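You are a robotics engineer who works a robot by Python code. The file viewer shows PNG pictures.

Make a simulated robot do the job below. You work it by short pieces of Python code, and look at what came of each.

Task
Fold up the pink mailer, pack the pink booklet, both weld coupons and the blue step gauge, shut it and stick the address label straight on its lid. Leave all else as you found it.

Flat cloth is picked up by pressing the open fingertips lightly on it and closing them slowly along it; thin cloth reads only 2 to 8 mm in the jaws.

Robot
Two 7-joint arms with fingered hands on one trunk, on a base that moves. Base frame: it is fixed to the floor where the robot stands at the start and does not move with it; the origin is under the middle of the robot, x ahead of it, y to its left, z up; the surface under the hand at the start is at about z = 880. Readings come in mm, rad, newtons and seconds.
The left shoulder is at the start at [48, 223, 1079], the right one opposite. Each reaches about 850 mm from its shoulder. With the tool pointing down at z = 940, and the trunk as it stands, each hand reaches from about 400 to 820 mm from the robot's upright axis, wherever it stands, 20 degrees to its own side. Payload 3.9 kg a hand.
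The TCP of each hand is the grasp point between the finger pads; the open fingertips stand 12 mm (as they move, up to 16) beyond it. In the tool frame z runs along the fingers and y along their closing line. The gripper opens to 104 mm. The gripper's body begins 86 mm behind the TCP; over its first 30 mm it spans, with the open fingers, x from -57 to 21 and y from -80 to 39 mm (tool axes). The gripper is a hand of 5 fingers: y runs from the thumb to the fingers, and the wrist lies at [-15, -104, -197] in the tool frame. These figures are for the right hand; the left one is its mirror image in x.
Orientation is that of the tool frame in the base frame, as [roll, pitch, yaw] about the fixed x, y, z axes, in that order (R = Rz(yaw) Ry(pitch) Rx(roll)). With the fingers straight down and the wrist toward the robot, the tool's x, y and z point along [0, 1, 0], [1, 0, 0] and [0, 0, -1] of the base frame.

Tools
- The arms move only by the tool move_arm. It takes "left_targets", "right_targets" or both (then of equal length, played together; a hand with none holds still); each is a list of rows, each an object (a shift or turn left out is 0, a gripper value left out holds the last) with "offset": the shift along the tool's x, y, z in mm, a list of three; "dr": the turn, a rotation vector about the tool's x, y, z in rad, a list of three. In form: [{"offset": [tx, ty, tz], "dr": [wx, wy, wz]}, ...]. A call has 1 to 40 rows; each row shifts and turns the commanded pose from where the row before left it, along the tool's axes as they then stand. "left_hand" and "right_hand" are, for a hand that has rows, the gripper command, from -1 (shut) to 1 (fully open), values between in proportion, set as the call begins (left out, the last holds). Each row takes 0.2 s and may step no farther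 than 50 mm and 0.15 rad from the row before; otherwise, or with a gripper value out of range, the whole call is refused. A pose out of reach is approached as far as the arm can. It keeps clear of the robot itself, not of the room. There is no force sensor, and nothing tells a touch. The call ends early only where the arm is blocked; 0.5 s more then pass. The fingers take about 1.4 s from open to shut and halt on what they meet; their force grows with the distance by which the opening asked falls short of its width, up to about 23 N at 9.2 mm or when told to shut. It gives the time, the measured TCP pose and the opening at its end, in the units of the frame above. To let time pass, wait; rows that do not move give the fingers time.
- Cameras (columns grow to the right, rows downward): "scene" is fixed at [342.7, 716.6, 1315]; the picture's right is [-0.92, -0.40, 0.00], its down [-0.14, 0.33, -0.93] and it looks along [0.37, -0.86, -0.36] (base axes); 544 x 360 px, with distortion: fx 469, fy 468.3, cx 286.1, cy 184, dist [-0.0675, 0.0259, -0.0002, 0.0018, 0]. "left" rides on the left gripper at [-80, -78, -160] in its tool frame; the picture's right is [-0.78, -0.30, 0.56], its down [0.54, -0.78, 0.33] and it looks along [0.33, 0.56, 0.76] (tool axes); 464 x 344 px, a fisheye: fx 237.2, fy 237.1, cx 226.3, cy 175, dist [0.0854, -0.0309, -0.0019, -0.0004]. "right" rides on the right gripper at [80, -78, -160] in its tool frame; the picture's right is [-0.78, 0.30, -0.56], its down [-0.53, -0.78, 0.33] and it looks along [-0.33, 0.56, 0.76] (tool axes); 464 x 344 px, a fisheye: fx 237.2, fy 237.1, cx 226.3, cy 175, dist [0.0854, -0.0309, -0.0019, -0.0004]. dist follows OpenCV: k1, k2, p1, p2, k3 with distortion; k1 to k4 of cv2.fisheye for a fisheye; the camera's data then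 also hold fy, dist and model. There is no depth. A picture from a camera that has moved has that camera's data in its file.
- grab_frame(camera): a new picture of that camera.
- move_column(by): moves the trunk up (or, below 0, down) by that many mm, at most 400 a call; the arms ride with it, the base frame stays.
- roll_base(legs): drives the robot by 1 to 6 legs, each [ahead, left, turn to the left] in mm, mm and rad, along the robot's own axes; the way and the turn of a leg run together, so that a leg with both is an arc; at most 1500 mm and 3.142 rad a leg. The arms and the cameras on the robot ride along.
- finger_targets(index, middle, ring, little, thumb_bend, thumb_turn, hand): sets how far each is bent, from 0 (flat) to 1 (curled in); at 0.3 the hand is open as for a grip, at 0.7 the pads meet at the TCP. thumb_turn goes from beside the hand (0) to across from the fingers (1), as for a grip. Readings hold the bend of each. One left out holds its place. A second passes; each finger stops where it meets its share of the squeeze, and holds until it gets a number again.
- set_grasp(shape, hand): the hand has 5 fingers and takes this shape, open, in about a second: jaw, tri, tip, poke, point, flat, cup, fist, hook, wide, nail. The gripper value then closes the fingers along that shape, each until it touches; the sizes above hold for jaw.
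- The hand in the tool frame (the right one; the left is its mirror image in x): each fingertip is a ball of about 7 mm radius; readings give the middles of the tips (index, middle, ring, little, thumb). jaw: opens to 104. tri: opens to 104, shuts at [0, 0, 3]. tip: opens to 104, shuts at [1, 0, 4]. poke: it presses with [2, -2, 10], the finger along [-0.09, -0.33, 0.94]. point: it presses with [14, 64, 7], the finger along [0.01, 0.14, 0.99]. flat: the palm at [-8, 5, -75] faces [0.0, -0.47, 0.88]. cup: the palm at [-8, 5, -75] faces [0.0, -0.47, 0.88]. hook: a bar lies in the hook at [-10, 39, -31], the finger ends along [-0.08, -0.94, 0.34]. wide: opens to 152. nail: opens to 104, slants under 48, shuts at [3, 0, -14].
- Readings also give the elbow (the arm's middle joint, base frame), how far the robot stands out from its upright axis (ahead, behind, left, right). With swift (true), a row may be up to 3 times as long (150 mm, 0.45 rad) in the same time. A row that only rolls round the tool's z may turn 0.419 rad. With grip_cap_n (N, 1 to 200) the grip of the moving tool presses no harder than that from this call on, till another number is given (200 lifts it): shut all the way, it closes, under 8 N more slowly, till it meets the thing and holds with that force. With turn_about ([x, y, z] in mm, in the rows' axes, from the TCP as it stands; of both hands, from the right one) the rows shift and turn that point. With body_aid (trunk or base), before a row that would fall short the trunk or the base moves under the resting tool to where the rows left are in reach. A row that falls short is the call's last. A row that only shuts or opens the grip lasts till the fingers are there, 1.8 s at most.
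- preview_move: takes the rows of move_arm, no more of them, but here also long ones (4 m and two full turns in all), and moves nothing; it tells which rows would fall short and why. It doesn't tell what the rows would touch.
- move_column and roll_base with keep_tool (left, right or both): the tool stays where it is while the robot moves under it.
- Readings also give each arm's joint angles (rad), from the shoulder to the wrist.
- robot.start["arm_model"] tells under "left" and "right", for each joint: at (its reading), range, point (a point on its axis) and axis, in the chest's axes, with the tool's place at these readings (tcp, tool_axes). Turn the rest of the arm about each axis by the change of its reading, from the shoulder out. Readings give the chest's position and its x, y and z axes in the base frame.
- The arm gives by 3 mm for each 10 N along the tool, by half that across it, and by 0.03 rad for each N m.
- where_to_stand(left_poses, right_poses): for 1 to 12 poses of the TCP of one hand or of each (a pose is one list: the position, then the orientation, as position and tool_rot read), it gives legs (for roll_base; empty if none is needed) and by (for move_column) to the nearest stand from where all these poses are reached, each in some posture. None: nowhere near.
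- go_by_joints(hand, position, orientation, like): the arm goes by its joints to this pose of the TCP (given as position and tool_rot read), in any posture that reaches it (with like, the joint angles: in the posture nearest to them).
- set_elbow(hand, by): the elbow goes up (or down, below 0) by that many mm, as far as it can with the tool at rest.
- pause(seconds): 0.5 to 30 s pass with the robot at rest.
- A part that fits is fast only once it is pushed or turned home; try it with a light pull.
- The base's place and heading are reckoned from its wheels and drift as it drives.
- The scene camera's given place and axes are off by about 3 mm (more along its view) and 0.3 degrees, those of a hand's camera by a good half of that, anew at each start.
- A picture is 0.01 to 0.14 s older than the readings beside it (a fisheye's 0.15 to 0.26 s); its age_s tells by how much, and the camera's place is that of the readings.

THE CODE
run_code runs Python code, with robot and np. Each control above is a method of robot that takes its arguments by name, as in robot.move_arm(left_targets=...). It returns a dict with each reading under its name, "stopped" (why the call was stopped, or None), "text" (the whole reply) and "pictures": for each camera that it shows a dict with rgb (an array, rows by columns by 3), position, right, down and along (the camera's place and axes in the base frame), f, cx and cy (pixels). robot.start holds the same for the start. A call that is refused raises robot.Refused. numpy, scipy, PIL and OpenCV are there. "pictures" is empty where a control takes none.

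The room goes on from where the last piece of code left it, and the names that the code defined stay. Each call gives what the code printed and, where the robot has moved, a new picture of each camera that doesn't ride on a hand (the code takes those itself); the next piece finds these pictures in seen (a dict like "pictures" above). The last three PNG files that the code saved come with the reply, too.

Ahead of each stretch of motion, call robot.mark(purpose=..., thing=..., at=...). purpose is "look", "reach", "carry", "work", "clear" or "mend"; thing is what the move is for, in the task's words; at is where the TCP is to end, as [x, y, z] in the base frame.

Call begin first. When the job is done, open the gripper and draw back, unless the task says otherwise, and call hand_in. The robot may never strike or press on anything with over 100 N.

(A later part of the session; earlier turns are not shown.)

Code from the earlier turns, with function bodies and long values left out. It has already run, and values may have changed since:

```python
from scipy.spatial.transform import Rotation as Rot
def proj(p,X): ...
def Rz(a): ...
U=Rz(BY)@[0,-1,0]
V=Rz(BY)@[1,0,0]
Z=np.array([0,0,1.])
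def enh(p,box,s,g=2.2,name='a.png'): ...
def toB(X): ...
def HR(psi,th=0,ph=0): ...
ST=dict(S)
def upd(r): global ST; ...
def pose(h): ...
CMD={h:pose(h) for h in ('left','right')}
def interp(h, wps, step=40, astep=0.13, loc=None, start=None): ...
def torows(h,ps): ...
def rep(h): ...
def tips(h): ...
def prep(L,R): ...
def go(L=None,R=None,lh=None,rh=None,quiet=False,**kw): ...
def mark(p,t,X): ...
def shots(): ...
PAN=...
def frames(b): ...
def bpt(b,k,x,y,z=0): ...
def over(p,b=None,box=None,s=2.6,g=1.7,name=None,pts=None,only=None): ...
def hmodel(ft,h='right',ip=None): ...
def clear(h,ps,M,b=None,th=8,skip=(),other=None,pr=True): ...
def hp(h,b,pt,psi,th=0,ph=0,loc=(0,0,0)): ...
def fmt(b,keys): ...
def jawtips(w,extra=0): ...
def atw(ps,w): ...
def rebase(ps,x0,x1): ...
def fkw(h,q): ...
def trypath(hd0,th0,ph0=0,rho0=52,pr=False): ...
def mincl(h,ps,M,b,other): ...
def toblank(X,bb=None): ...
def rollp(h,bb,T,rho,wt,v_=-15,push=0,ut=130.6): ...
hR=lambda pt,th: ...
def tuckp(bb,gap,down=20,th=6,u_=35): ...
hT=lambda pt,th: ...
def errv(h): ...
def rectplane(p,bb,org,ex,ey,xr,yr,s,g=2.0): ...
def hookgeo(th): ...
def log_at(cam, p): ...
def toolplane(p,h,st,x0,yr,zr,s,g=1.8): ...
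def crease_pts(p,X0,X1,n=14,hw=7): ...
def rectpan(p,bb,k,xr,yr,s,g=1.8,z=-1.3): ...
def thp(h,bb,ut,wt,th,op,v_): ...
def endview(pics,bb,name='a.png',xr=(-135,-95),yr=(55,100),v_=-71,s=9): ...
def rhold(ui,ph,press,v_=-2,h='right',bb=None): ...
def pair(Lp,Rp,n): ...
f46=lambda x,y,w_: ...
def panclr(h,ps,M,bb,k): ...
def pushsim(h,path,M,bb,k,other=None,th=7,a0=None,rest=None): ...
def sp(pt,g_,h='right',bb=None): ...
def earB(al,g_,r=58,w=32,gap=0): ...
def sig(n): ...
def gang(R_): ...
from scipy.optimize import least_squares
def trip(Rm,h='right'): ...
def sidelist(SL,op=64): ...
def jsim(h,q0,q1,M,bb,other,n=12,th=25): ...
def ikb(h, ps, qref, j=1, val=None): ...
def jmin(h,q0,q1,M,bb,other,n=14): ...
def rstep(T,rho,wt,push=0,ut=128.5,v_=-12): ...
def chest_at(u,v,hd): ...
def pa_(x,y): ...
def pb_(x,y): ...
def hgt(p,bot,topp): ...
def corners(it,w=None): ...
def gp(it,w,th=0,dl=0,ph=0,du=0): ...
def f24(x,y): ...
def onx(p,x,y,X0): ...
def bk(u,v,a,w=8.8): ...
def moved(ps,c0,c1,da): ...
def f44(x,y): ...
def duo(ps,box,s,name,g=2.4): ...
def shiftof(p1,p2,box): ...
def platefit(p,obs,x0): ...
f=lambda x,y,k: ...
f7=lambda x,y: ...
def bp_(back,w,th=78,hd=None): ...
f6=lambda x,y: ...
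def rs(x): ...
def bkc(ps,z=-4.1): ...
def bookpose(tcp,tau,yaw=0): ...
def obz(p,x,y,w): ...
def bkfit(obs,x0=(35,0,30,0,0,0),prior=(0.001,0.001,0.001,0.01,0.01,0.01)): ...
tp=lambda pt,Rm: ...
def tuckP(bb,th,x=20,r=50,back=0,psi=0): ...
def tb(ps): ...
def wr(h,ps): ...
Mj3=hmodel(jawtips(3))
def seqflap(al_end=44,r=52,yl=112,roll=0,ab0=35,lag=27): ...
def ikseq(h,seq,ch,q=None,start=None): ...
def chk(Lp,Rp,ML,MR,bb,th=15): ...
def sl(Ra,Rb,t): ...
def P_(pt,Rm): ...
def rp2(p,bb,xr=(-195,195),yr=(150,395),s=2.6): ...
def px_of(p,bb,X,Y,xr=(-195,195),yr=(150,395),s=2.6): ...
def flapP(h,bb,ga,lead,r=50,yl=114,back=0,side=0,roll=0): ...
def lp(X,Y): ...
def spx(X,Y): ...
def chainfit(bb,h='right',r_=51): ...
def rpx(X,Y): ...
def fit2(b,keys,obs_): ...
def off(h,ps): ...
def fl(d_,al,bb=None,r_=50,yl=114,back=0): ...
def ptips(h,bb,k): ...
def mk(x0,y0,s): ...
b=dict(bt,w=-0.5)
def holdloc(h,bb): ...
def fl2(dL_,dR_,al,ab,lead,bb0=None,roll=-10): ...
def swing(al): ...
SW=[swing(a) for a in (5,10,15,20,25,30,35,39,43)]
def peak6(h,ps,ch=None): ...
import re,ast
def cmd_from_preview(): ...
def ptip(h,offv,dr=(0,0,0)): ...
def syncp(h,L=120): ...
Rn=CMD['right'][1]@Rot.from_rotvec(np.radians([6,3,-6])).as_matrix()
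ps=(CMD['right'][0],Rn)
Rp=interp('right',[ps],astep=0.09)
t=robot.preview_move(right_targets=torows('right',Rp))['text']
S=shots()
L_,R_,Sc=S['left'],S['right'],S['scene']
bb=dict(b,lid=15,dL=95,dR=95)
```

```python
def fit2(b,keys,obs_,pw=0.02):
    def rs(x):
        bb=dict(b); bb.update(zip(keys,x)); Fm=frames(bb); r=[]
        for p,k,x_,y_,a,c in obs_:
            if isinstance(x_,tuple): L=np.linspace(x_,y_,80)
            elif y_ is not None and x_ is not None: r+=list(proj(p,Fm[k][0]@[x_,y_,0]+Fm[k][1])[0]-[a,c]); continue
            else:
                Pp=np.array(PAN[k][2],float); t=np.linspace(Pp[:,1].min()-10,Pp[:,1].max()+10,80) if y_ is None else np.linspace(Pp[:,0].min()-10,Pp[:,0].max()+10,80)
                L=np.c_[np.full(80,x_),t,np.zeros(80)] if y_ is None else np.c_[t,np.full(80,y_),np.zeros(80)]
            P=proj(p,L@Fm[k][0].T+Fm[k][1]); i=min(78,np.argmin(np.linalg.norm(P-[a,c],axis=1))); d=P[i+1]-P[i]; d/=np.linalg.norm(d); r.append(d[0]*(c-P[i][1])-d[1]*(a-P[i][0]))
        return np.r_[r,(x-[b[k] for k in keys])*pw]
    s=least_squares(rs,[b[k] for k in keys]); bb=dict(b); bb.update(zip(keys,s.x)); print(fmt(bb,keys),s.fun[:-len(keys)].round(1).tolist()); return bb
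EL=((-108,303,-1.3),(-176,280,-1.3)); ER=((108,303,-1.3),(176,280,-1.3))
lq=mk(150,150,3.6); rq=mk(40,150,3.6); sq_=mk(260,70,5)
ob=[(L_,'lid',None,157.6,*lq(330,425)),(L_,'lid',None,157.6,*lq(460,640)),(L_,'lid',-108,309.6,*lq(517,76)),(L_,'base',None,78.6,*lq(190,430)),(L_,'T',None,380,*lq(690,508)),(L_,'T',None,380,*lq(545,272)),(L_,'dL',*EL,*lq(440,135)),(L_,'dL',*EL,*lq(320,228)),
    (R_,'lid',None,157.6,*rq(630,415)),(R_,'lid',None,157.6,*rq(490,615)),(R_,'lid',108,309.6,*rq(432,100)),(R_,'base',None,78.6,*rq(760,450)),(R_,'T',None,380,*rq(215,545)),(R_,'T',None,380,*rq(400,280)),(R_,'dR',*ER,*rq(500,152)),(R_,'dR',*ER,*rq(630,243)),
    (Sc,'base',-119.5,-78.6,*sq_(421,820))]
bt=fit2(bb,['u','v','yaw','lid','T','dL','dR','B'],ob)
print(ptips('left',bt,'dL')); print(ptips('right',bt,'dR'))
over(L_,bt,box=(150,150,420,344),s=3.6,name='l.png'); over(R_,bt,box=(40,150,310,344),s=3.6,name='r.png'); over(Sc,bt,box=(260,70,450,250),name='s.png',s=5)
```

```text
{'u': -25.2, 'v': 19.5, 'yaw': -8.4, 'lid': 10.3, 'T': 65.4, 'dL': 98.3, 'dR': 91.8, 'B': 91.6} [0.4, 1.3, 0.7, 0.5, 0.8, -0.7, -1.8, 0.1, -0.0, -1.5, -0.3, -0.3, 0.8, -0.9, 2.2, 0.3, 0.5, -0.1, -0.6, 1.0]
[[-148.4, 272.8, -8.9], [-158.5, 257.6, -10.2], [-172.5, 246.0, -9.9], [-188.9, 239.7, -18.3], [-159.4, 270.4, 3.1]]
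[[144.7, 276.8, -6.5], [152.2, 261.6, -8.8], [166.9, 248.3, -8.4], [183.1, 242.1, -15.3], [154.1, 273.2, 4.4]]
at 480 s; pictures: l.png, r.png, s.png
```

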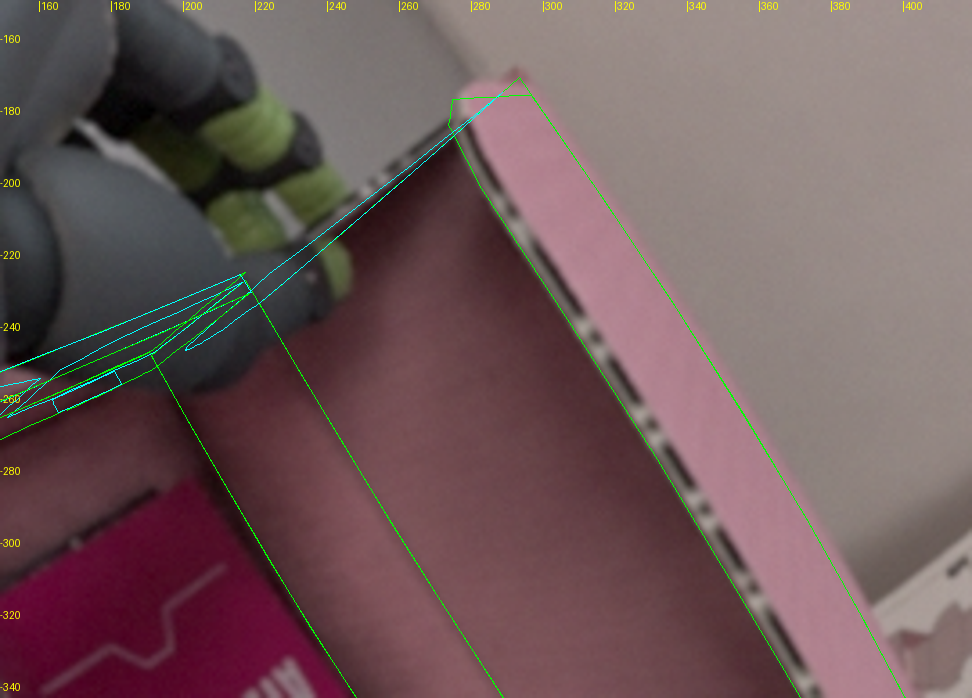

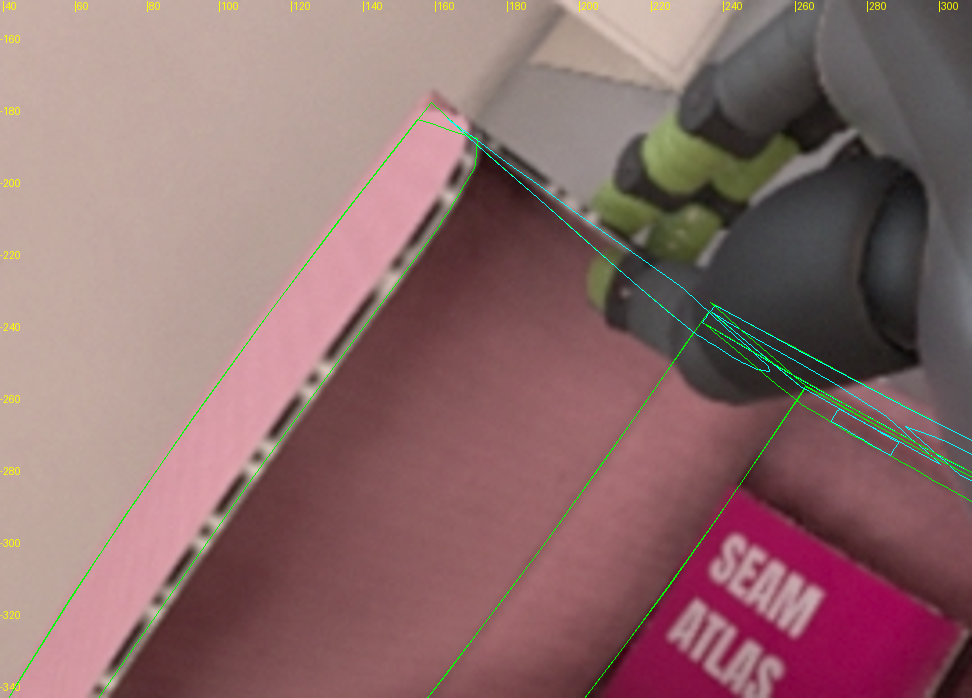

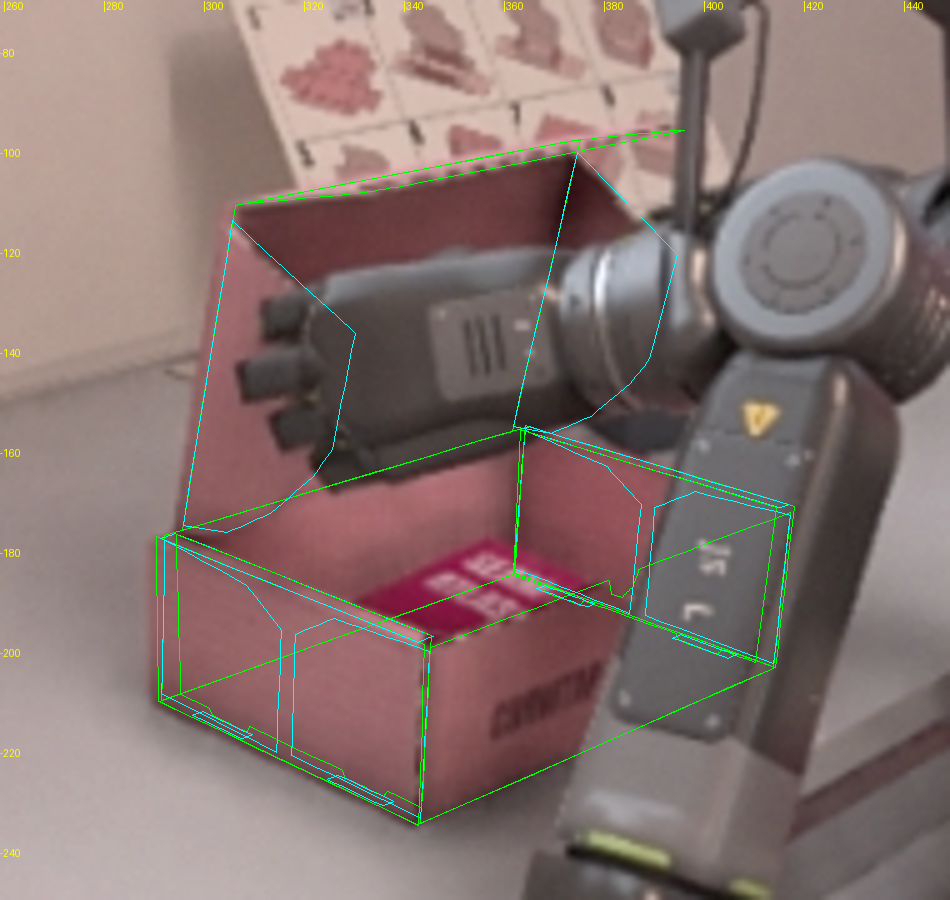

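```python
b=dict(bt); HL={h:holdloc(h,b) for h in ('left','right')}
def okp(L=None,R=None,pr=True):
    ps,n=prep(L,R); t=robot.preview_move(**{h+'_targets':torows(h,ps[h][:40]) for h in ps})['text']
    if pr: print(n,'rows:',t.split('\n')[0][:400])
    return t.startswith('every')
a0=b['lid']+b['B']-90
def swing(al,dL_,dR_):
    bb=dict(b,dL=dL_,dR=dR_,lid=al+90-b['B']); out=[bb]; ab=np.interp(al,[a0,43],[23,15])
    for h,k,lead,roll in (('left','dL',-26,-10),('right','dR',-29,-14)):
        Rm,t=frames(bb)[k]; out.append((Rm@HL[h][0]+t+HL[h][1],flapP(h,bb,ab+al,lead,roll=roll)[1]))
    return out
t0=swing(a0,b['dL'],b['dR'])
for h,ps in zip(('left','right'),t0[1:]): print(np.degrees(Rot.from_matrix(CMD[h][1].T@ps[1]).as_rotvec()).round(1))
SW=[swing(a,dl,dr) for a,dl,dr in [(15,99,96),(19,99.5,99),(23,99.5,99),(27,99.5,99),(31,99.5,99),(35,99.5,99),(39,99.5,99),(43,99.5,99)]]
for bb,pl,ps in SW: print(round(bb['lid']),tb(pl),tb(ps),wr('left',pl),wr('right',ps),clear('right',ps,Mj3,bb,10,other=(pl,Mj3)))
if okp([x[1] for x in SW],[x[2] for x in SW]):
    mark('work','mailer lid',SW[-1][2][0])
    r=go([x[1] for x in SW[:4]],[x[2] for x in SW[:4]])
    S=shots(); bb=SW[3][0]; L_,R_,Sc=S['left'],S['right'],S['scene']
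    print(ptips('left',bb,'dL')); print(ptips('right',bb,'dR'))
    enh(Sc,(270,90,430,250),5.5,1.7,'s.png')
    over(L_,bb,box=(150,150,420,344),s=3.6,name='l.png'); over(R_,bb,box=(40,150,310,344),s=3.6,name='r.png')
```

```text
[-1.8 -0.1  0.7]
[ 4.3 -1.6 -3.5]
13 [-95.  -2. 171.] [100.   2. 176.] (array([ -61., -216.,  225.]), 340) (array([  89., -216.,  222.]), 323) ['dR/t0 -8', 'dR/t1 -6']
17 [-94.  -8. 165.] [ 97.  -4. 171.] (array([ -59., -223.,  216.]), 333) (array([  77., -223.,  213.]), 322) ['dR/t0 -8', 'dR/t1 -6']
21 [-94. -14. 159.] [ 97. -11. 165.] (array([ -61., -230.,  206.]), 326) (array([  78., -230.,  204.]), 315) ['dR/t0 -8', 'dR/t1 -6']
25 [-94. -20. 153.] [ 97. -17. 159.] (array([ -62., -237.,  195.]), 320) (array([  79., -237.,  193.]), 309) ['dR/t0 -8', 'dR/t1 -6']
29 [-94. -25. 146.] [ 97. -22. 152.] (array([ -63., -243.,  185.]), 314) (array([  80., -243.,  183.]), 303) ['dR/t0 -8', 'dR/t1 -6']
33 [-94. -30. 138.] [ 97. -27. 145.] (array([ -64., -248.,  173.]), 309) (array([  81., -248.,  171.]), 299) ['dR/t0 -8', 'dR/t1 -6']
37 [-94. -34. 131.] [ 97. -32. 137.] (array([ -66., -253.,  162.]), 306) (array([  83., -254.,  160.]), 295) ['dR/t0 -8', 'dR/t1 -6']
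41 [-94. -37. 123.] [ 97. -36. 130.] (array([ -67., -257.,  150.]), 303) (array([  84., -258.,  148.]), 292) ['eFR/t3 9', 'eFR/f3 10', 'dR/t0 -8', 'dR/t1 -6', 'oR/f3 5', 'oR/t3 6', 'sR/t3 3', 'sR/f3 4', 'iR/t3 5', 'iR/f3 9']
8 rows: every row is in reach
left tcp [-127.9   14.2  159.1] err [-6.7  0.6  6.5] rot err 0.046 w 0.2 q [ 0.83  0.1  -0.7   2.22 -0.6  -1.82  2.1 ] elb [-306. -239.  -43.]
right tcp [ 78.2 -13.6 162.3] err [ 9.7 -2.2  3.7] rot err 0.04 w 0.0 q [ 0.81  0.13 -0.67  2.26 -0.59 -1.78  2.03] elb [ 184. -302.  -47.]
[[-148.1, 274.3, -7.1], [-160.6, 260.9, -7.3], [-176.7, 253.1, -7.6], [-192.4, 248.1, -15.7], [-159.7, 271.9, 6.2]]
[[142.3, 275.5, -9.2], [153.5, 263.9, -11.2], [170.3, 253.0, -12.3], [186.7, 250.0, -20.7], [156.8, 273.0, 2.7]]
at 481 s; pictures: scene, s.png, l.png, r.png
```

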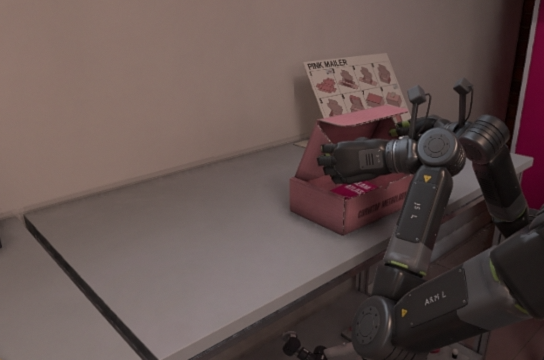

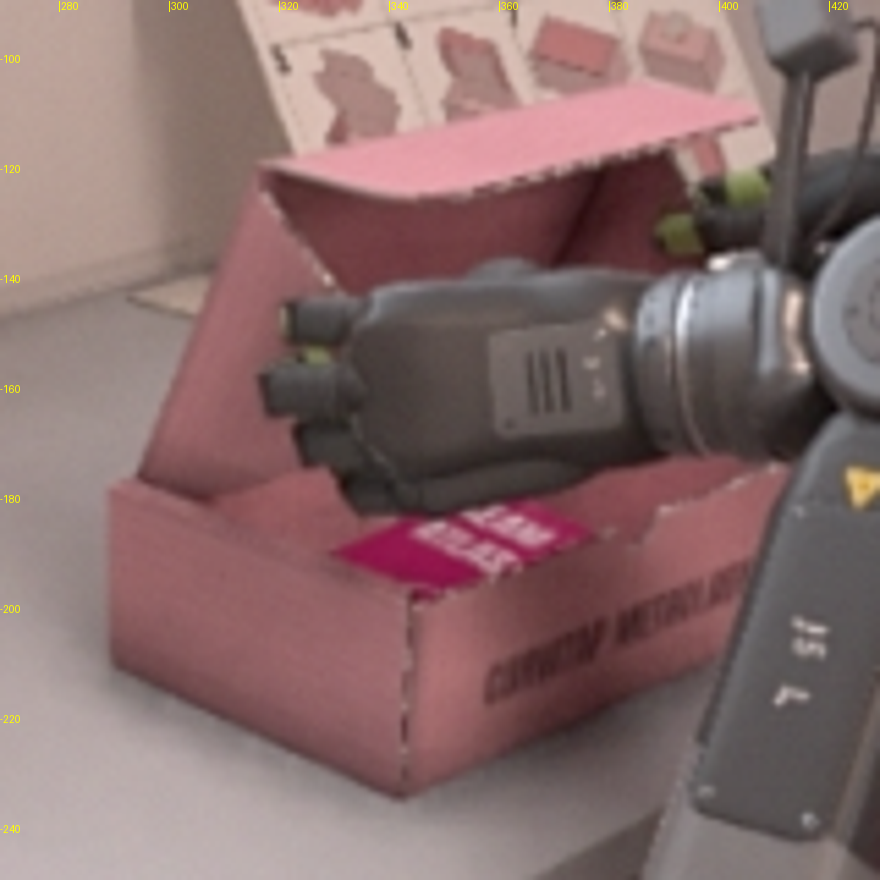

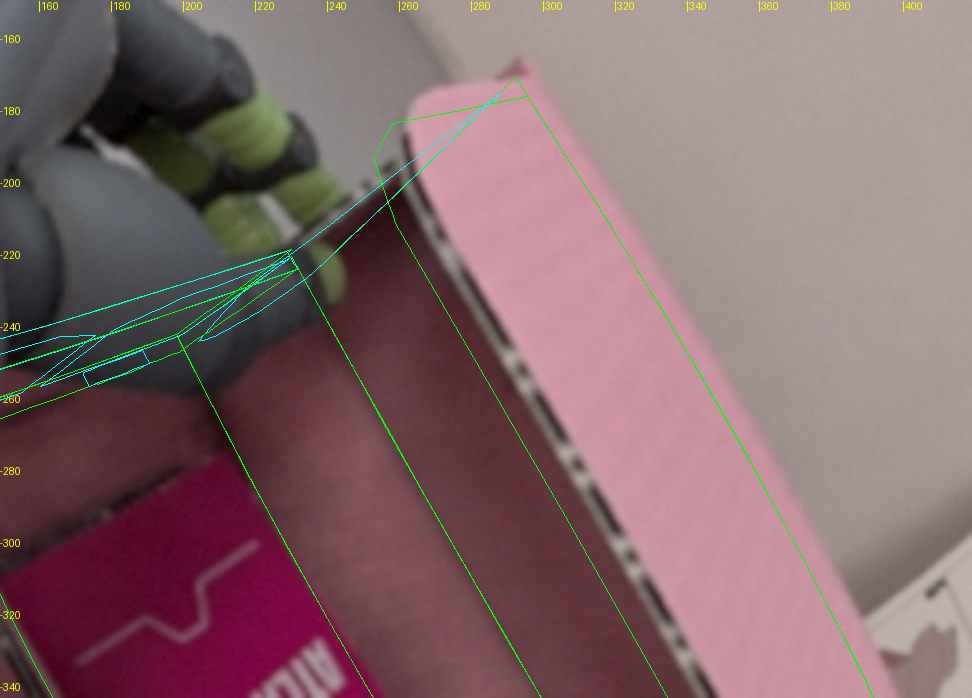

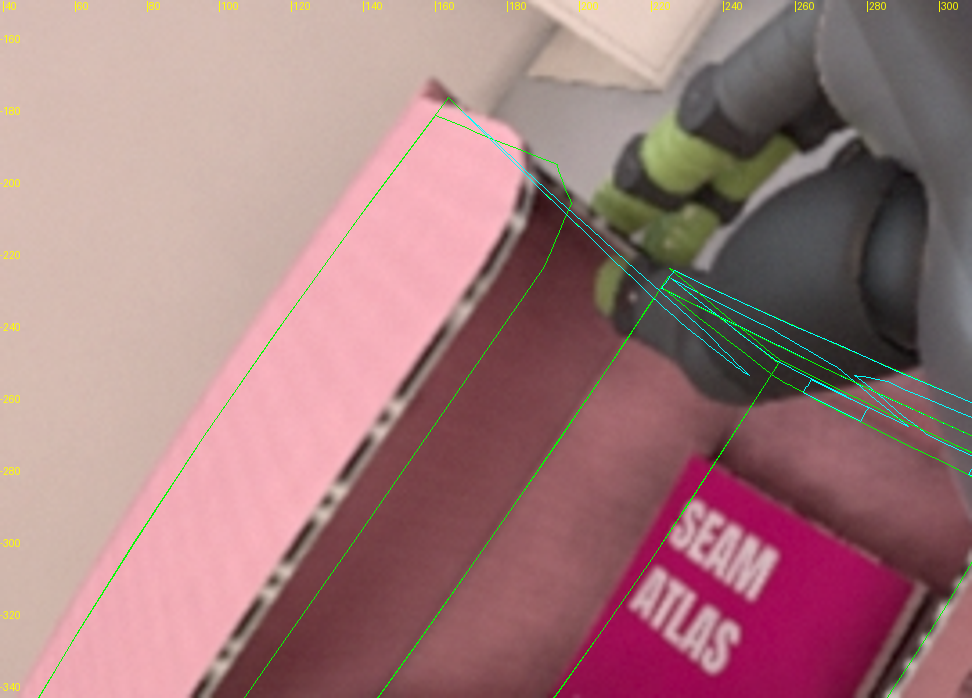

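```python
SW2=[swing(a,99.5,99) for a in (31,35,39,42,45)]
if okp([x[1] for x in SW2],[x[2] for x in SW2]):
    r=go([x[1] for x in SW2],[x[2] for x in SW2])
    S=shots(); bb=SW2[-1][0]; L_,R_,Sc=S['left'],S['right'],S['scene']
    print(ptips('left',bb,'dL')); print(ptips('right',bb,'dR'))
    print(toblank(tips('left')).round(),toblank(tips('right')).round())
    enh(Sc,(270,90,430,250),5.5,1.7,'s.png')
    over(L_,bb,box=(100,150,420,344),s=3.1,name='l.png'); over(R_,bb,box=(40,150,360,344),s=3.1,name='r.png')
```

```text
5 rows: every row is in reach
left tcp [-132.4   -5.8  125.5] err [-8.3 -0.4  6.6] rot err 0.039 w 0.2 q [ 0.68  0.18 -0.76  2.28 -0.68 -1.7   2.23] elb [-337. -273.  -68.]
right tcp [ 73.7 -34.6 130.3] err [ 8.2 -2.7  4.6] rot err 0.045 w 0.0 q [ 0.66  0.2  -0.74  2.31 -0.69 -1.66  2.17] elb [ 202. -346.  -74.]
[[-147.9, 272.7, -7.4], [-163.2, 262.1, -8.8], [-179.9, 257.9, -9.0], [-193.1, 259.5, -16.6], [-159.8, 272.7, 4.7]]
[[143.9, 272.9, -7.5], [158.0, 264.6, -9.9], [173.9, 260.4, -9.6], [191.1, 259.7, -19.4], [157.4, 275.2, 4.9]]
[[-109.  -34.  131.]
 [-108.  -37.  113.]
 [-105.  -46.   98.]
 [-110.  -57.   89.]
 [ -95.  -41.  124.]] [[110. -31. 134.]
 [110. -35. 118.]
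 [107. -43. 104.]
 [114. -56.  90.]
 [ 95. -41. 128.]]
at 483 s; pictures: scene, s.png, l.png, r.png
```

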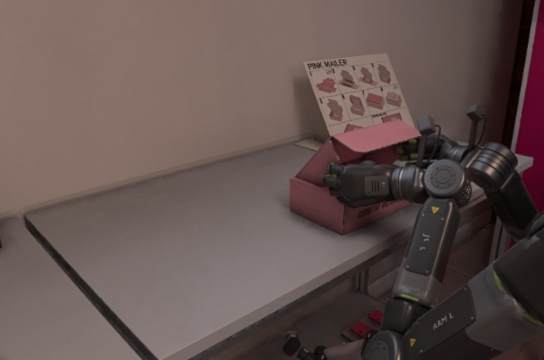

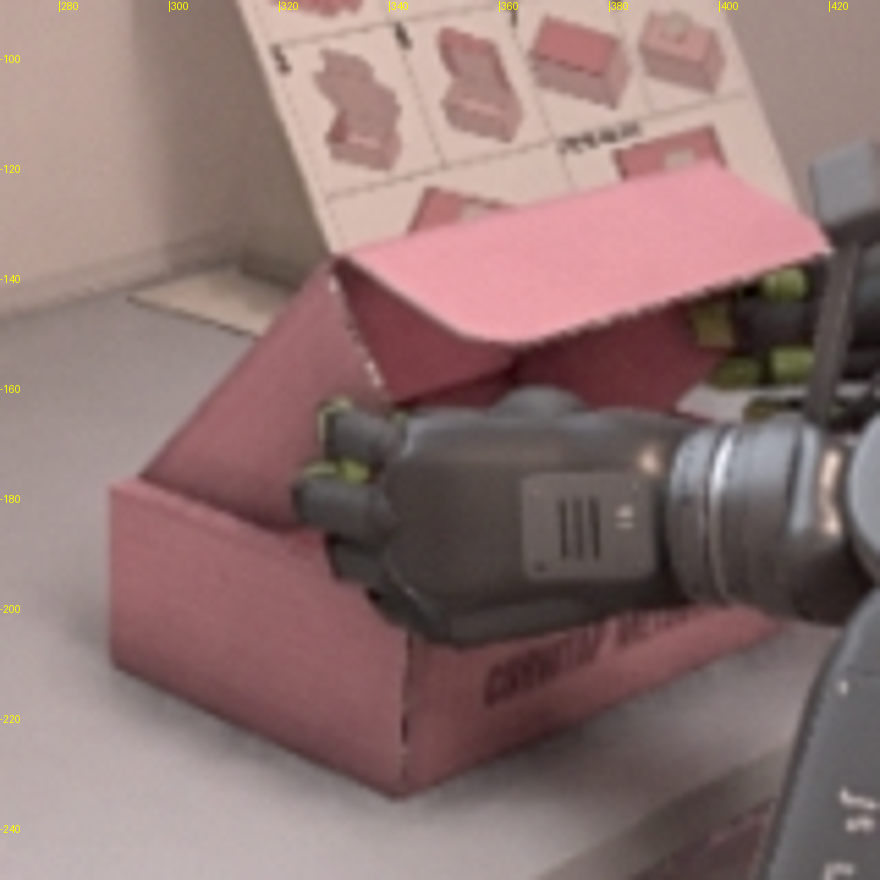

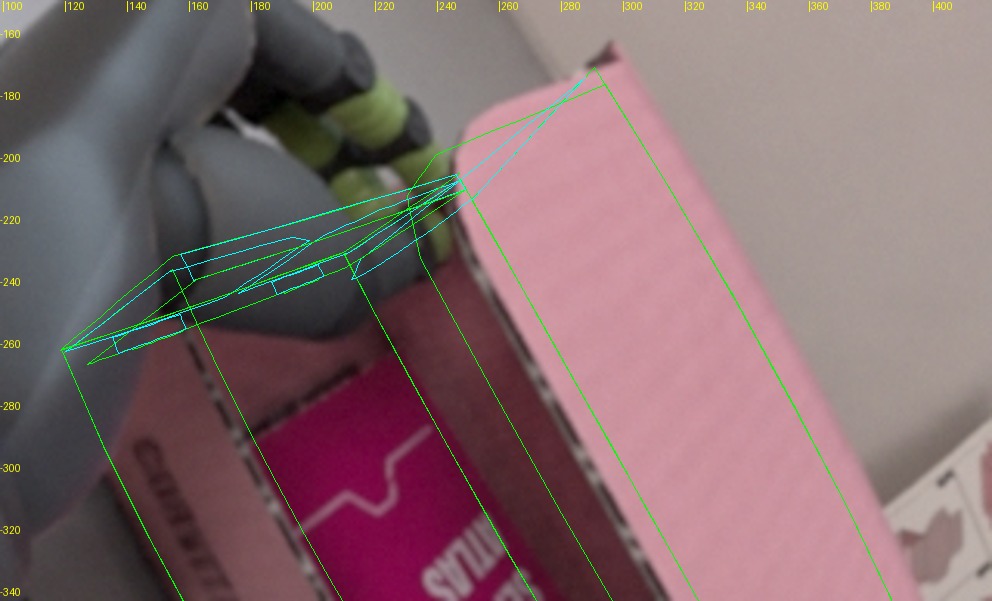

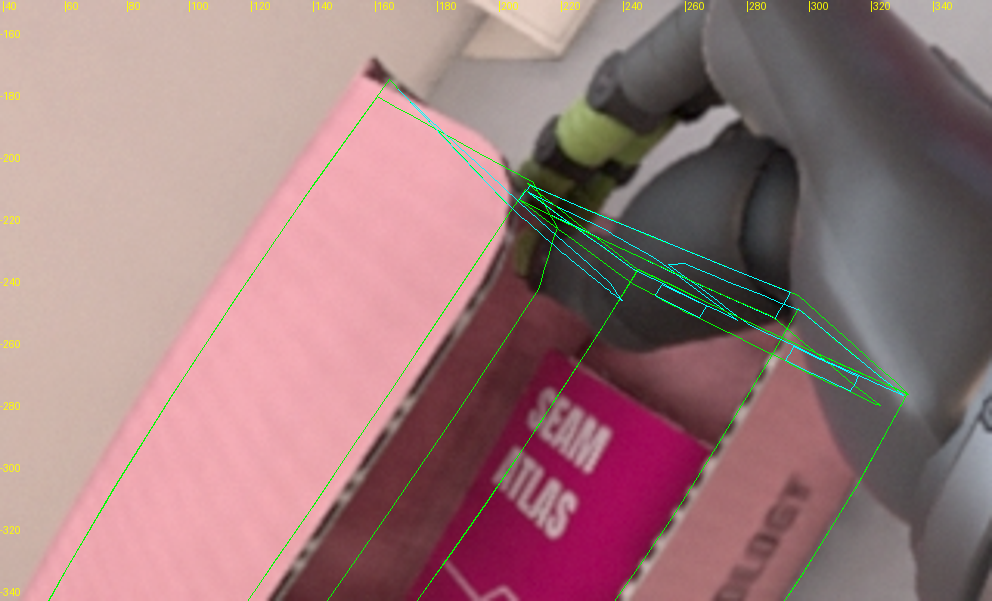

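```python
lq=mk(100,150,3.1); rq=mk(40,150,3.1); sq_=mk(270,90,5.5)
ob=[(L_,'lid',-108,309.6,*lq(612,50)),(L_,'T',None,380,*lq(585,445)),(L_,'T',None,380,*lq(480,268)),(L_,'F',None,-155.1,*lq(230,420)),(L_,'F',None,-155.1,*lq(300,555)),
    (R_,'lid',108,309.6,*rq(372,68)),(R_,'T',None,380,*rq(350,492)),(R_,'T',None,380,*rq(470,305)),(R_,'F',None,-155.1,*rq(735,420)),(R_,'F',None,-155.1,*rq(640,570)),
    (Sc,'base',-119.5,-78.6,*sq_(403,797)),(Sc,'base',-119.5,78.6,*sq_(117,662)),(Sc,'lid',-108,309.6,*sq_(337,262)),(Sc,'lid',108,309.6,*sq_(718,170))]
bt=fit2(dict(bb,lid=41),['u','v','yaw','lid','T','F'],ob)
b=dict(bt,dL=89,dR=89)
Mj30=hmodel(jawtips(30)); Mj60=hmodel(jawtips(60)); Mj0=hmodel(jawtips(0)); TH60=jawtips(60)[4]
def thP(al,T_,th,r_=48,gap=0,x=0,bb0=None):
    bb=dict(bb0 or b,T=T_); bb['lid']=al+90-bb['B']; Rm=HR(bb['yaw'],th)
    return bb,(bpt(bb,'T',x,309.6+r_,-2.6-8.5-gap)-Rm@TH60,Rm)
for al,T_,th in [(42,66,22),(47,80,27),(52,95,33),(57,108,38),(62,108,38),(67,106,38)]:
    bb,ps=thP(al,T_,th); print(al,T_,tb(ps),'tip',toblank(toB(bpt(bb,'T',0,380,-2.6)[None]))[0].round(),wr('right',ps),clear('right',ps,Mj60,bb,25))
for psi,th in [(-65,0),(-70,15),(-80,15),(-90,15)]:
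    ps=hp('left',b,(-5,94,58),psi,th); print(psi,th,wr('left',ps),clear('left',ps,Mj0,b,14))
```

```text
{'u': -26.1, 'v': 20.0, 'yaw': -8.0, 'lid': 41.3, 'T': 64.3, 'F': 87.4} [-0.5, 1.6, -1.6, -0.3, 1.0, 1.7, -0.9, 1.1, 1.7, 0.3, -1.5, -1.3, 0.3, 0.2, 0.1, 0.2, 0.6, -1.4, -0.7, -1.7]
42 66 [  0. -41. 206.] tip [  0. -93. 172.] (array([  15., -211.,  350.]), 396) ['lid/t1 21', 'lid/t0 21', 'T/tt 0', 'T/th 10']
47 80 [ -0. -48. 184.] tip [  0. -93. 142.] (array([  15., -230.,  312.]), 369) ['lid/t1 15', 'lid/t0 15', 'T/tt 0', 'T/th 10']
52 95 [ -0. -50. 163.] tip [ -0. -84. 114.] (array([  15., -244.,  272.]), 347) ['lid/t1 12', 'lid/t0 12', 'T/tt -0', 'T/th 9']
57 108 [ -0. -48. 145.] tip [  0. -72.  94.] (array([  15., -251.,  237.]), 337) ['lid/t1 12', 'lid/t0 12', 'T/tt -0', 'T/th 7']
62 108 [ -0. -50. 132.] tip [  0. -73.  81.] (array([  15., -254.,  223.]), 333) ['F/tt 21', 'lid/t1 9', 'lid/t0 9', 'T/tt -0', 'T/th 7']
67 106 [  0. -54. 119.] tip [  0. -75.  68.] (array([  15., -257.,  210.]), 330) ['F/tt 9', 'F/th 16', 'lid/t1 6', 'lid/t0 6', 'T/tt -0', 'T/th 6']
-65 0 (array([-106.,   64.,  255.]), 594) ['B/th -1', 'B/tt 2', 'lid/th -0', 'lid/cam 6', 'T/cam 6']
-70 15 (array([-152.,   56.,  221.]), 578) ['B/th -4', 'B/tt 3', 'lid/cam -21', 'lid/th -4', 'T/cam -19', 'dL/cam -2']
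-80 15 (array([-157.,   82.,  221.]), 603) ['B/th -0', 'B/f0 2', 'lid/cam -9', 'lid/th -0', 'T/cam -3', 'dL/cam -7']
-90 15 (array([-156.,  109.,  221.]), 630) ['B/f0 -0', 'B/t0 1', 'lid/f0 0', 'lid/th 4', 'dL/cam 9']
at 483 s; pictures: none, as the robot has not moved
```

```python
res=[]
bbs=[thP(*a,x=-5) for a in [(42,66,22),(52,95,33)]]
for psi in (-60,-70,-80,-90):
  for th in (-10,0,10):
    for ph in (-20,-10,0,10,20):
        ps=hp('left',b,(-15,94,56),psi,th,ph)
        # slide along y until just touching the back wall
        for _ in range(3):
            d=panclr('left',ps,Mj0,b,'B')[0]; ps=(ps[0]-d*frames(b)['base'][0][:,1],ps[1])
        cl=[]
        for bb,pr in bbs: cl+=[c for c in clear('left',ps,Mj0,bb,40,other=(pr,Mj60)) if not c.startswith(('B/','table','eB','base')) and c.split('/')[1].split()[0] in('cam','wrist','palm','knuck') or c.startswith('hand')]
        m=min([float(c.split()[-1]) for c in cl]+[40]); w_=wr('left',ps)
        if w_[1]<=603: res.append((m,psi,th,ph,w_[1],tb(ps),panclr('left',ps,Mj0,b,'B')[1],[c for c in cl if float(c.split()[-1])<=m+3][:3]))
res.sort(key=lambda x:-x[0])
for x in res[:10]: print(x)
```

```text
(4.0, -60, 10, -10, 589, array([-15.,  97.,  56.]), 'th', ['lid/cam 4', 'T/cam 5'])
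(4.0, -70, 0, 0, 601, array([-15.,  94.,  56.]), 'th', ['lid/cam 4', 'T/cam 4'])
(-9.0, -60, 0, 0, 587, array([-15.,  97.,  56.]), 'th', ['hand/cam -9', 'hand/cam -7'])
(-9.0, -80, -10, 10, 599, array([-15.,  95.,  56.]), 'th', ['lid/cam -7', 'T/cam -7', 'hand/cam -9'])
(-12.0, -70, 10, 0, 587, array([-15.,  97.,  56.]), 'th', ['lid/cam -12', 'T/cam -11'])
(-15.0, -90, 0, 20, 578, array([-15., 103.,  56.]), 'f0', ['lid/cam -15', 'T/cam -13'])
(-15.0, -90, 10, 20, 580, array([-15., 104.,  56.]), 'f0', ['dL/cam -15', 'lid/cam -12', 'dL/cam -12'])
(-17.0, -60, 10, 0, 569, array([-15., 101.,  56.]), 'th', ['lid/cam -17', 'T/cam -16'])
(-18.0, -70, 0, 10, 576, array([-15.,  99.,  56.]), 'th', ['lid/cam -17', 'T/cam -18'])
(-18.0, -80, 0, 10, 588, array([-15.,  97.,  56.]), 'th', ['lid/cam -18', 'T/cam -17'])
at 483 s; pictures: none, as the robot has not moved
```

```python
XP=-60
for ga,ta in [(30,10),(30,20),(35,15)]:
    ps=sp((-80,98,52),(ga,ta,0),'left')
    for _ in range(3):
        d=panclr('left',ps,Mj0,b,'B')[0]; ps=(ps[0]-d*frames(b)['base'][0][:,1],ps[1])
    print(ga,ta,tb(ps),wr('left',ps),panclr('left',ps,Mj0,b,'B')[1:],clear('left',ps,Mj0,b,20,other=(thP(42,66,22,x=XP)[1],Mj60)))
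    if (ga,ta)==(30,20): STOP=ps
Xb,Yb=frames(b)['base'][0][:,0],frames(b)['base'][0][:,1]
def sh(ps,x=0,y=0,z=0,Rm=None): return (ps[0]+x*Xb+y*Yb+z*Z,ps[1] if Rm is None else Rm)
l0,r0=CMD['left'],CMD['right']; print(tb(l0),tb(r0))
Lx=[sh(l0,-9,0,5),sh(l0,-14,-2,7)]; Rx=[sh(r0,9,0,4),sh(r0,12,-2,5)]
Lx+=interp('left',[sh(l0,-18,-36,8),sh(l0,-70,-50,10)],step=22,start=Lx[-1]); Rx+=interp('right',[sh(r0,16,-36,5),sh(r0,70,-50,10)],step=22,start=Rx[-1])
for al in (36,42): print(al); chk(Lx,Rx,Mj30,Mj30,dict(b,lid=al-1.6),9)
```

```text
30 10 [-80. 104.  52.] (array([-271.,   36.,  145.]), 558) ('th', array([-127.39923571,  160.18420699,  -11.74092017])) ['B/th -0', 'B/tt 7', 'lid/th 4', 'eBL/th 1', 'dL/th 6', 'oL/th -3', 'sL/th -0', 'iL/th 4', 'table/t3 13', 'table/f3 16']
30 20 [-80.  97.  52.] (array([-279.,   66.,  149.]), 589) ('tt', array([-79.92819202, 130.77412976, -11.1       ])) ['B/tt 0', 'B/th 0', 'lid/th 5', 'lid/tt 20', 'eBL/th 2', 'dL/th 7', 'oL/th -0', 'sL/th 3', 'iL/th 4', 'table/t3 12', 'table/f3 14']
35 15 [-80. 100.  52.] (array([-267.,   50.,  164.]), 571) ('th', array([-115.97019843,  157.6376026 ,  -13.26660759])) ['B/th -0', 'B/tt 3', 'lid/th 3', 'eBL/th 2', 'dL/th 4', 'oL/th -1', 'sL/th 1', 'iL/th 3', 'table/t3 16', 'table/f3 18']
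[-93. -39. 119.] [ 98. -39. 126.]
36
0 [-102.  -39.  124.] ['eFL/t3 5', 'dL/t0 2', 'dL/t1 2', 'oL/t3 0', 'oL/f3 6', 'sL/t3 1', 'sL/f3 6'] | [107. -39. 130.] ['dR/t0 5', 'dR/t1 6']
1 [-107.  -41.  126.] ['dL/t0 7', 'dL/t1 7', 'oL/t3 6', 'sL/t3 6'] | [110. -41. 131.] ['dR/t0 8']
2 [-109.  -58.  126.] ['dL/t0 9', 'oL/t3 8', 'sL/t3 8'] | [112. -58. 131.] []
3 [-111.  -75.  127.] [] | [114. -75. 131.] []
4 [-129.  -79.  128.] [] | [132. -79. 132.] []
5 [-146.  -84.  128.] [] | [150. -84. 134.] []
6 [-163.  -89.  129.] [] | [168. -89. 136.] []
42
0 [-102.  -39.  124.] ['eFL/t3 5', 'dL/t0 2', 'dL/t1 2', 'oL/t3 0', 'oL/f3 6', 'sL/t3 1', 'sL/f3 6'] | [107. -39. 130.] ['dR/t0 6', 'dR/t1 7']
1 [-107.  -41.  126.] ['dL/t0 7', 'dL/t1 7', 'oL/t3 6', 'sL/t3 6'] | [110. -41. 131.] ['dR/t0 8']
2 [-109.  -58.  126.] ['dL/t0 9', 'dL/t1 9', 'oL/t3 8', 'sL/t3 8'] | [112. -58. 131.] []
3 [-111.  -75.  127.] [] | [114. -75. 131.] []
4 [-129.  -79.  128.] [] | [132. -79. 132.] []
5 [-146.  -84.  128.] [] | [150. -84. 134.] []
6 [-163.  -89.  129.] [] | [168. -89. 136.] []
at 483 s; pictures: none, as the robot has not moved
```

```python
Lx[0]=sh(l0,-11,0,6); Lx[1]=sh(l0,-15,-3,8)
if okp(Lx,Rx):
    mark('clear','mailer dust flaps',Rx[-1][0])
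    r=go(Lx,Rx,lh=30/52-1,rh=30/52-1)
    S=shots(); L_,R_,Sc=S['left'],S['right'],S['scene']
    over(Sc,b,box=(270,90,430,250),s=5.5,name='s.png')
    over(L_,b,box=(164,100,464,344),s=3.1,name='l.png'); over(R_,b,box=(0,100,300,344),s=3.1,name='r.png')
```

```text
7 rows: left hand would fall short: row 7 (row 7: joint 4 at its end (1 is at the shoulder); short by 15.0 mm and 0.0 rad; the last pose is in reach with the trunk moved by 50.0 mm; with body_aid the robot looks for a place from which the rows are in reach)
at 483 s; pictures: scene
```

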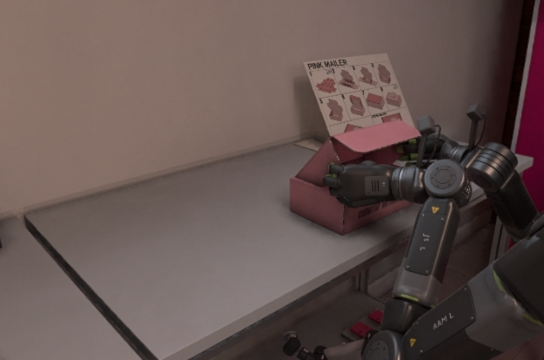

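```python
Lx=[sh(l0,-11,0,6),sh(l0,-15,-3,8)]; Rx=[sh(r0,9,0,4),sh(r0,12,-2,5)]
Lx+=interp('left',[sh(l0,-19,-33,8),sh(l0,-72,-36,14,Rz(np.radians(-22))@l0[1])],step=22,start=Lx[-1])
Rx+=interp('right',[sh(r0,16,-33,5),sh(r0,72,-36,14,Rz(np.radians(22))@r0[1])],step=22,start=Rx[-1])
chk(Lx,Rx,Mj30,Mj30,b,12); print([wr('left',p)[1] for p in Lx],[wr('right',p)[1] for p in Rx])
if okp(Lx,Rx) and min(min(mincl('left',p,Mj30,b,None) for p in Lx[2:]),min(mincl('right',p,Mj30,b,None) for p in Rx[2:]))>3:
    mark('clear','mailer dust flaps',Rx[-1][0])
    r=go(Lx,Rx,lh=30/52-1,rh=30/52-1)
    S=shots(); L_,R_,Sc=S['left'],S['right'],S['scene']
    over(Sc,b,box=(270,90,430,250),s=5.5,name='s.png')
    over(L_,b,box=(164,100,464,344),s=3.1,name='l.png'); over(R_,b,box=(0,100,300,344),s=3.1,name='r.png')
```

```text
0 [-104.  -39.  125.] ['eFL/t3 7', 'dL/t0 4', 'dL/t1 4', 'oL/t3 3', 'oL/f3 8', 'sL/t3 3', 'sL/f3 8'] | [107. -39. 130.] ['dR/t0 6', 'dR/t1 7', 'oR/t3 11', 'sR/t3 11']
1 [-108.  -42.  127.] ['eFL/t3 12', 'dL/t0 8', 'dL/t1 8', 'oL/t3 7', 'sL/t3 8'] | [110. -41. 131.] ['dR/t0 9', 'dR/t1 10']
2 [-110.  -57.  127.] ['dL/t0 10', 'dL/t1 10', 'oL/t3 9', 'sL/t3 9'] | [112. -56. 131.] ['dR/t0 10', 'dR/t1 11']
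3 [-112.  -72.  127.] ['oL/t3 11'] | [114. -72. 131.] []
4 [-130.  -73.  129.] [] | [133. -73. 134.] []
5 [-148.  -74.  131.] [] | [151. -74. 137.] []
6 [-165.  -75.  133.] [] | [170. -75. 140.] []
[296, 292, 278, 264, 242, 231, 232] [287, 283, 269, 255, 233, 223, 227]
7 rows: left hand would fall short: row 6, 7 (row 6: joint 4 at its end (1 is at the shoulder); short by 10.0 mm and 0.07 rad; the last pose is in reach with the trunk moved by 50.0 mm; with body_aid the robot looks for a place from which the rows are in reach)
at 483 s; pictures: scene
```

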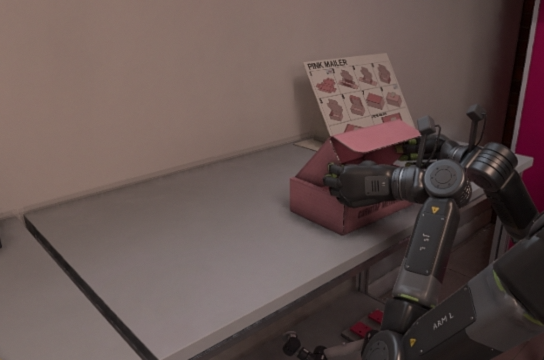

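```python
def exitp(h,x):
    s=1 if h=='right' else -1; R0_=CMD[h][1]
    def W(px,py,pz,yaw,pit): return P_((s*px,py,pz),Rz(np.radians(s*yaw))@Rot.from_rotvec(-Xb*np.radians(pit)).as_matrix()@R0_)
    w0=[P_((s*105,-39,127.5 if s<0 else 130),R0_),P_((s*109,-44,130 if s<0 else 132),R0_)]
    return w0+interp(h,[W(114,*x[0:4]),W(142,*x[4:8]),W(168,*x[8:12]),W(195,-20,150,12,18)],step=30,start=w0[-1])
def score(h,x):
    ps=exitp(h,x); ps2=ps[:2]+interp(h,ps[2:],step=8,start=ps[1])
    c=min(mincl(h,p,Mj30,dict(b,lid=a),None) for p in ps2[2:] for a in (41,36)); w_=min(wr(h,p)[1] for p in ps2)
    return min(c-5,w_-256),c,w_
rng=np.random.default_rng(0); best={}
for h in ('right','left'):
    x=np.array([-61,136,0,0,-60,140,-3,3,-52,143,0,9.]) if h=='right' else best['right'].copy(); sc=score(h,x)
    for i in range(60):
        xn=x+rng.normal(size=12)*2.2*(rng.random(12)<.4); s_=score(h,xn)
        if s_[0]>sc[0]: x,sc=xn,s_
    best[h]=x; print(h,x.round(),sc)
Lx=exitp('left',best['left']); Rx=exitp('right',best['right'])
chk(Lx,Rx,Mj30,Mj30,b,12); okp(Lx,Rx)
```

```text
right [-61. 138.   5.  -4. -60. 147.  -6.   1. -51. 143.  -2.   9.] (0.0, 5.0, 256)
left [-63. 140.   2.  -5. -68. 149.  -8.  -1. -53. 147.  -2.   2.] (5.0, 10.0, 261)
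0 [-105.  -39.  128.] ['eFL/t3 10', 'dL/t0 5', 'dL/t1 5', 'oL/t3 5', 'oL/f3 10', 'sL/t3 5', 'sL/f3 10'] | [105. -39. 130.] ['dR/t0 4', 'dR/t1 5', 'oR/t3 9', 'sR/t3 9']
1 [-109.  -44.  130.] ['dL/t0 9', 'dL/t1 9', 'oL/t3 9', 'sL/t3 10'] | [109. -44. 132.] ['dR/t0 8', 'dR/t1 9']
2 [-114.  -63.  140.] [] | [114. -61. 138.] ['dR/t0 11']
3 [-128.  -65.  145.] ['dL/tt 12'] | [128. -61. 142.] ['dR/tt 8']
4 [-142.  -68.  149.] [] | [142. -60. 147.] ['dR/tt 9']
5 [-155.  -61.  148.] [] | [155. -56. 145.] []
6 [-168.  -53.  147.] [] | [168. -51. 143.] []
7 [-177.  -42.  148.] [] | [177. -41. 145.] []
8 [-186.  -31.  149.] [] | [186. -30. 148.] []
9 [-195.  -20.  150.] [] | [195. -20. 150.] []
10 rows: every row is in reach
at 483 s; pictures: scene
```

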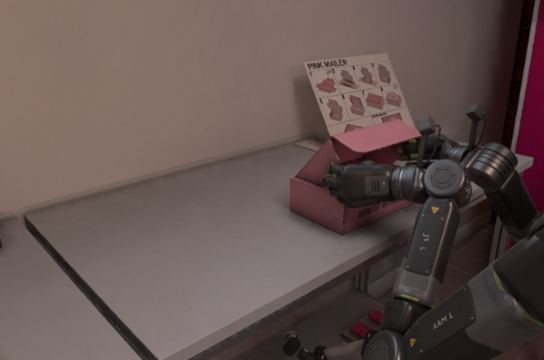

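```python
mark('clear','mailer dust flaps',Rx[6][0])
r=go(Lx[:7],Rx[:7],lh=30/52-1,rh=30/52-1)
print('out of reach' in r['text'])
S=shots(); L_,R_,Sc=S['left'],S['right'],S['scene']
over(Sc,b,box=(270,90,430,250),s=5.5,name='s.png')
over(L_,b,box=(164,100,464,344),s=3.1,name='l.png'); over(R_,b,box=(0,100,300,344),s=3.1,name='r.png')
```

```text
left tcp [-201.5   -8.7  144.1] err [-1.7  0.1 -2.5] rot err 0.005 w 31.2 q [ 0.67  0.28 -0.55  2.44 -0.47 -1.77  2.09] elb [-373. -273.  -68.]
right tcp [131.9 -55.4 145.6] err [-1.2 -1.5  2.4] rot err 0.003 w 29.9 q [ 0.7   0.24 -0.49  2.45 -0.4  -1.85  1.95] elb [ 222. -333.  -62.]
False
at 486 s; pictures: scene, s.png, l.png, r.png
```

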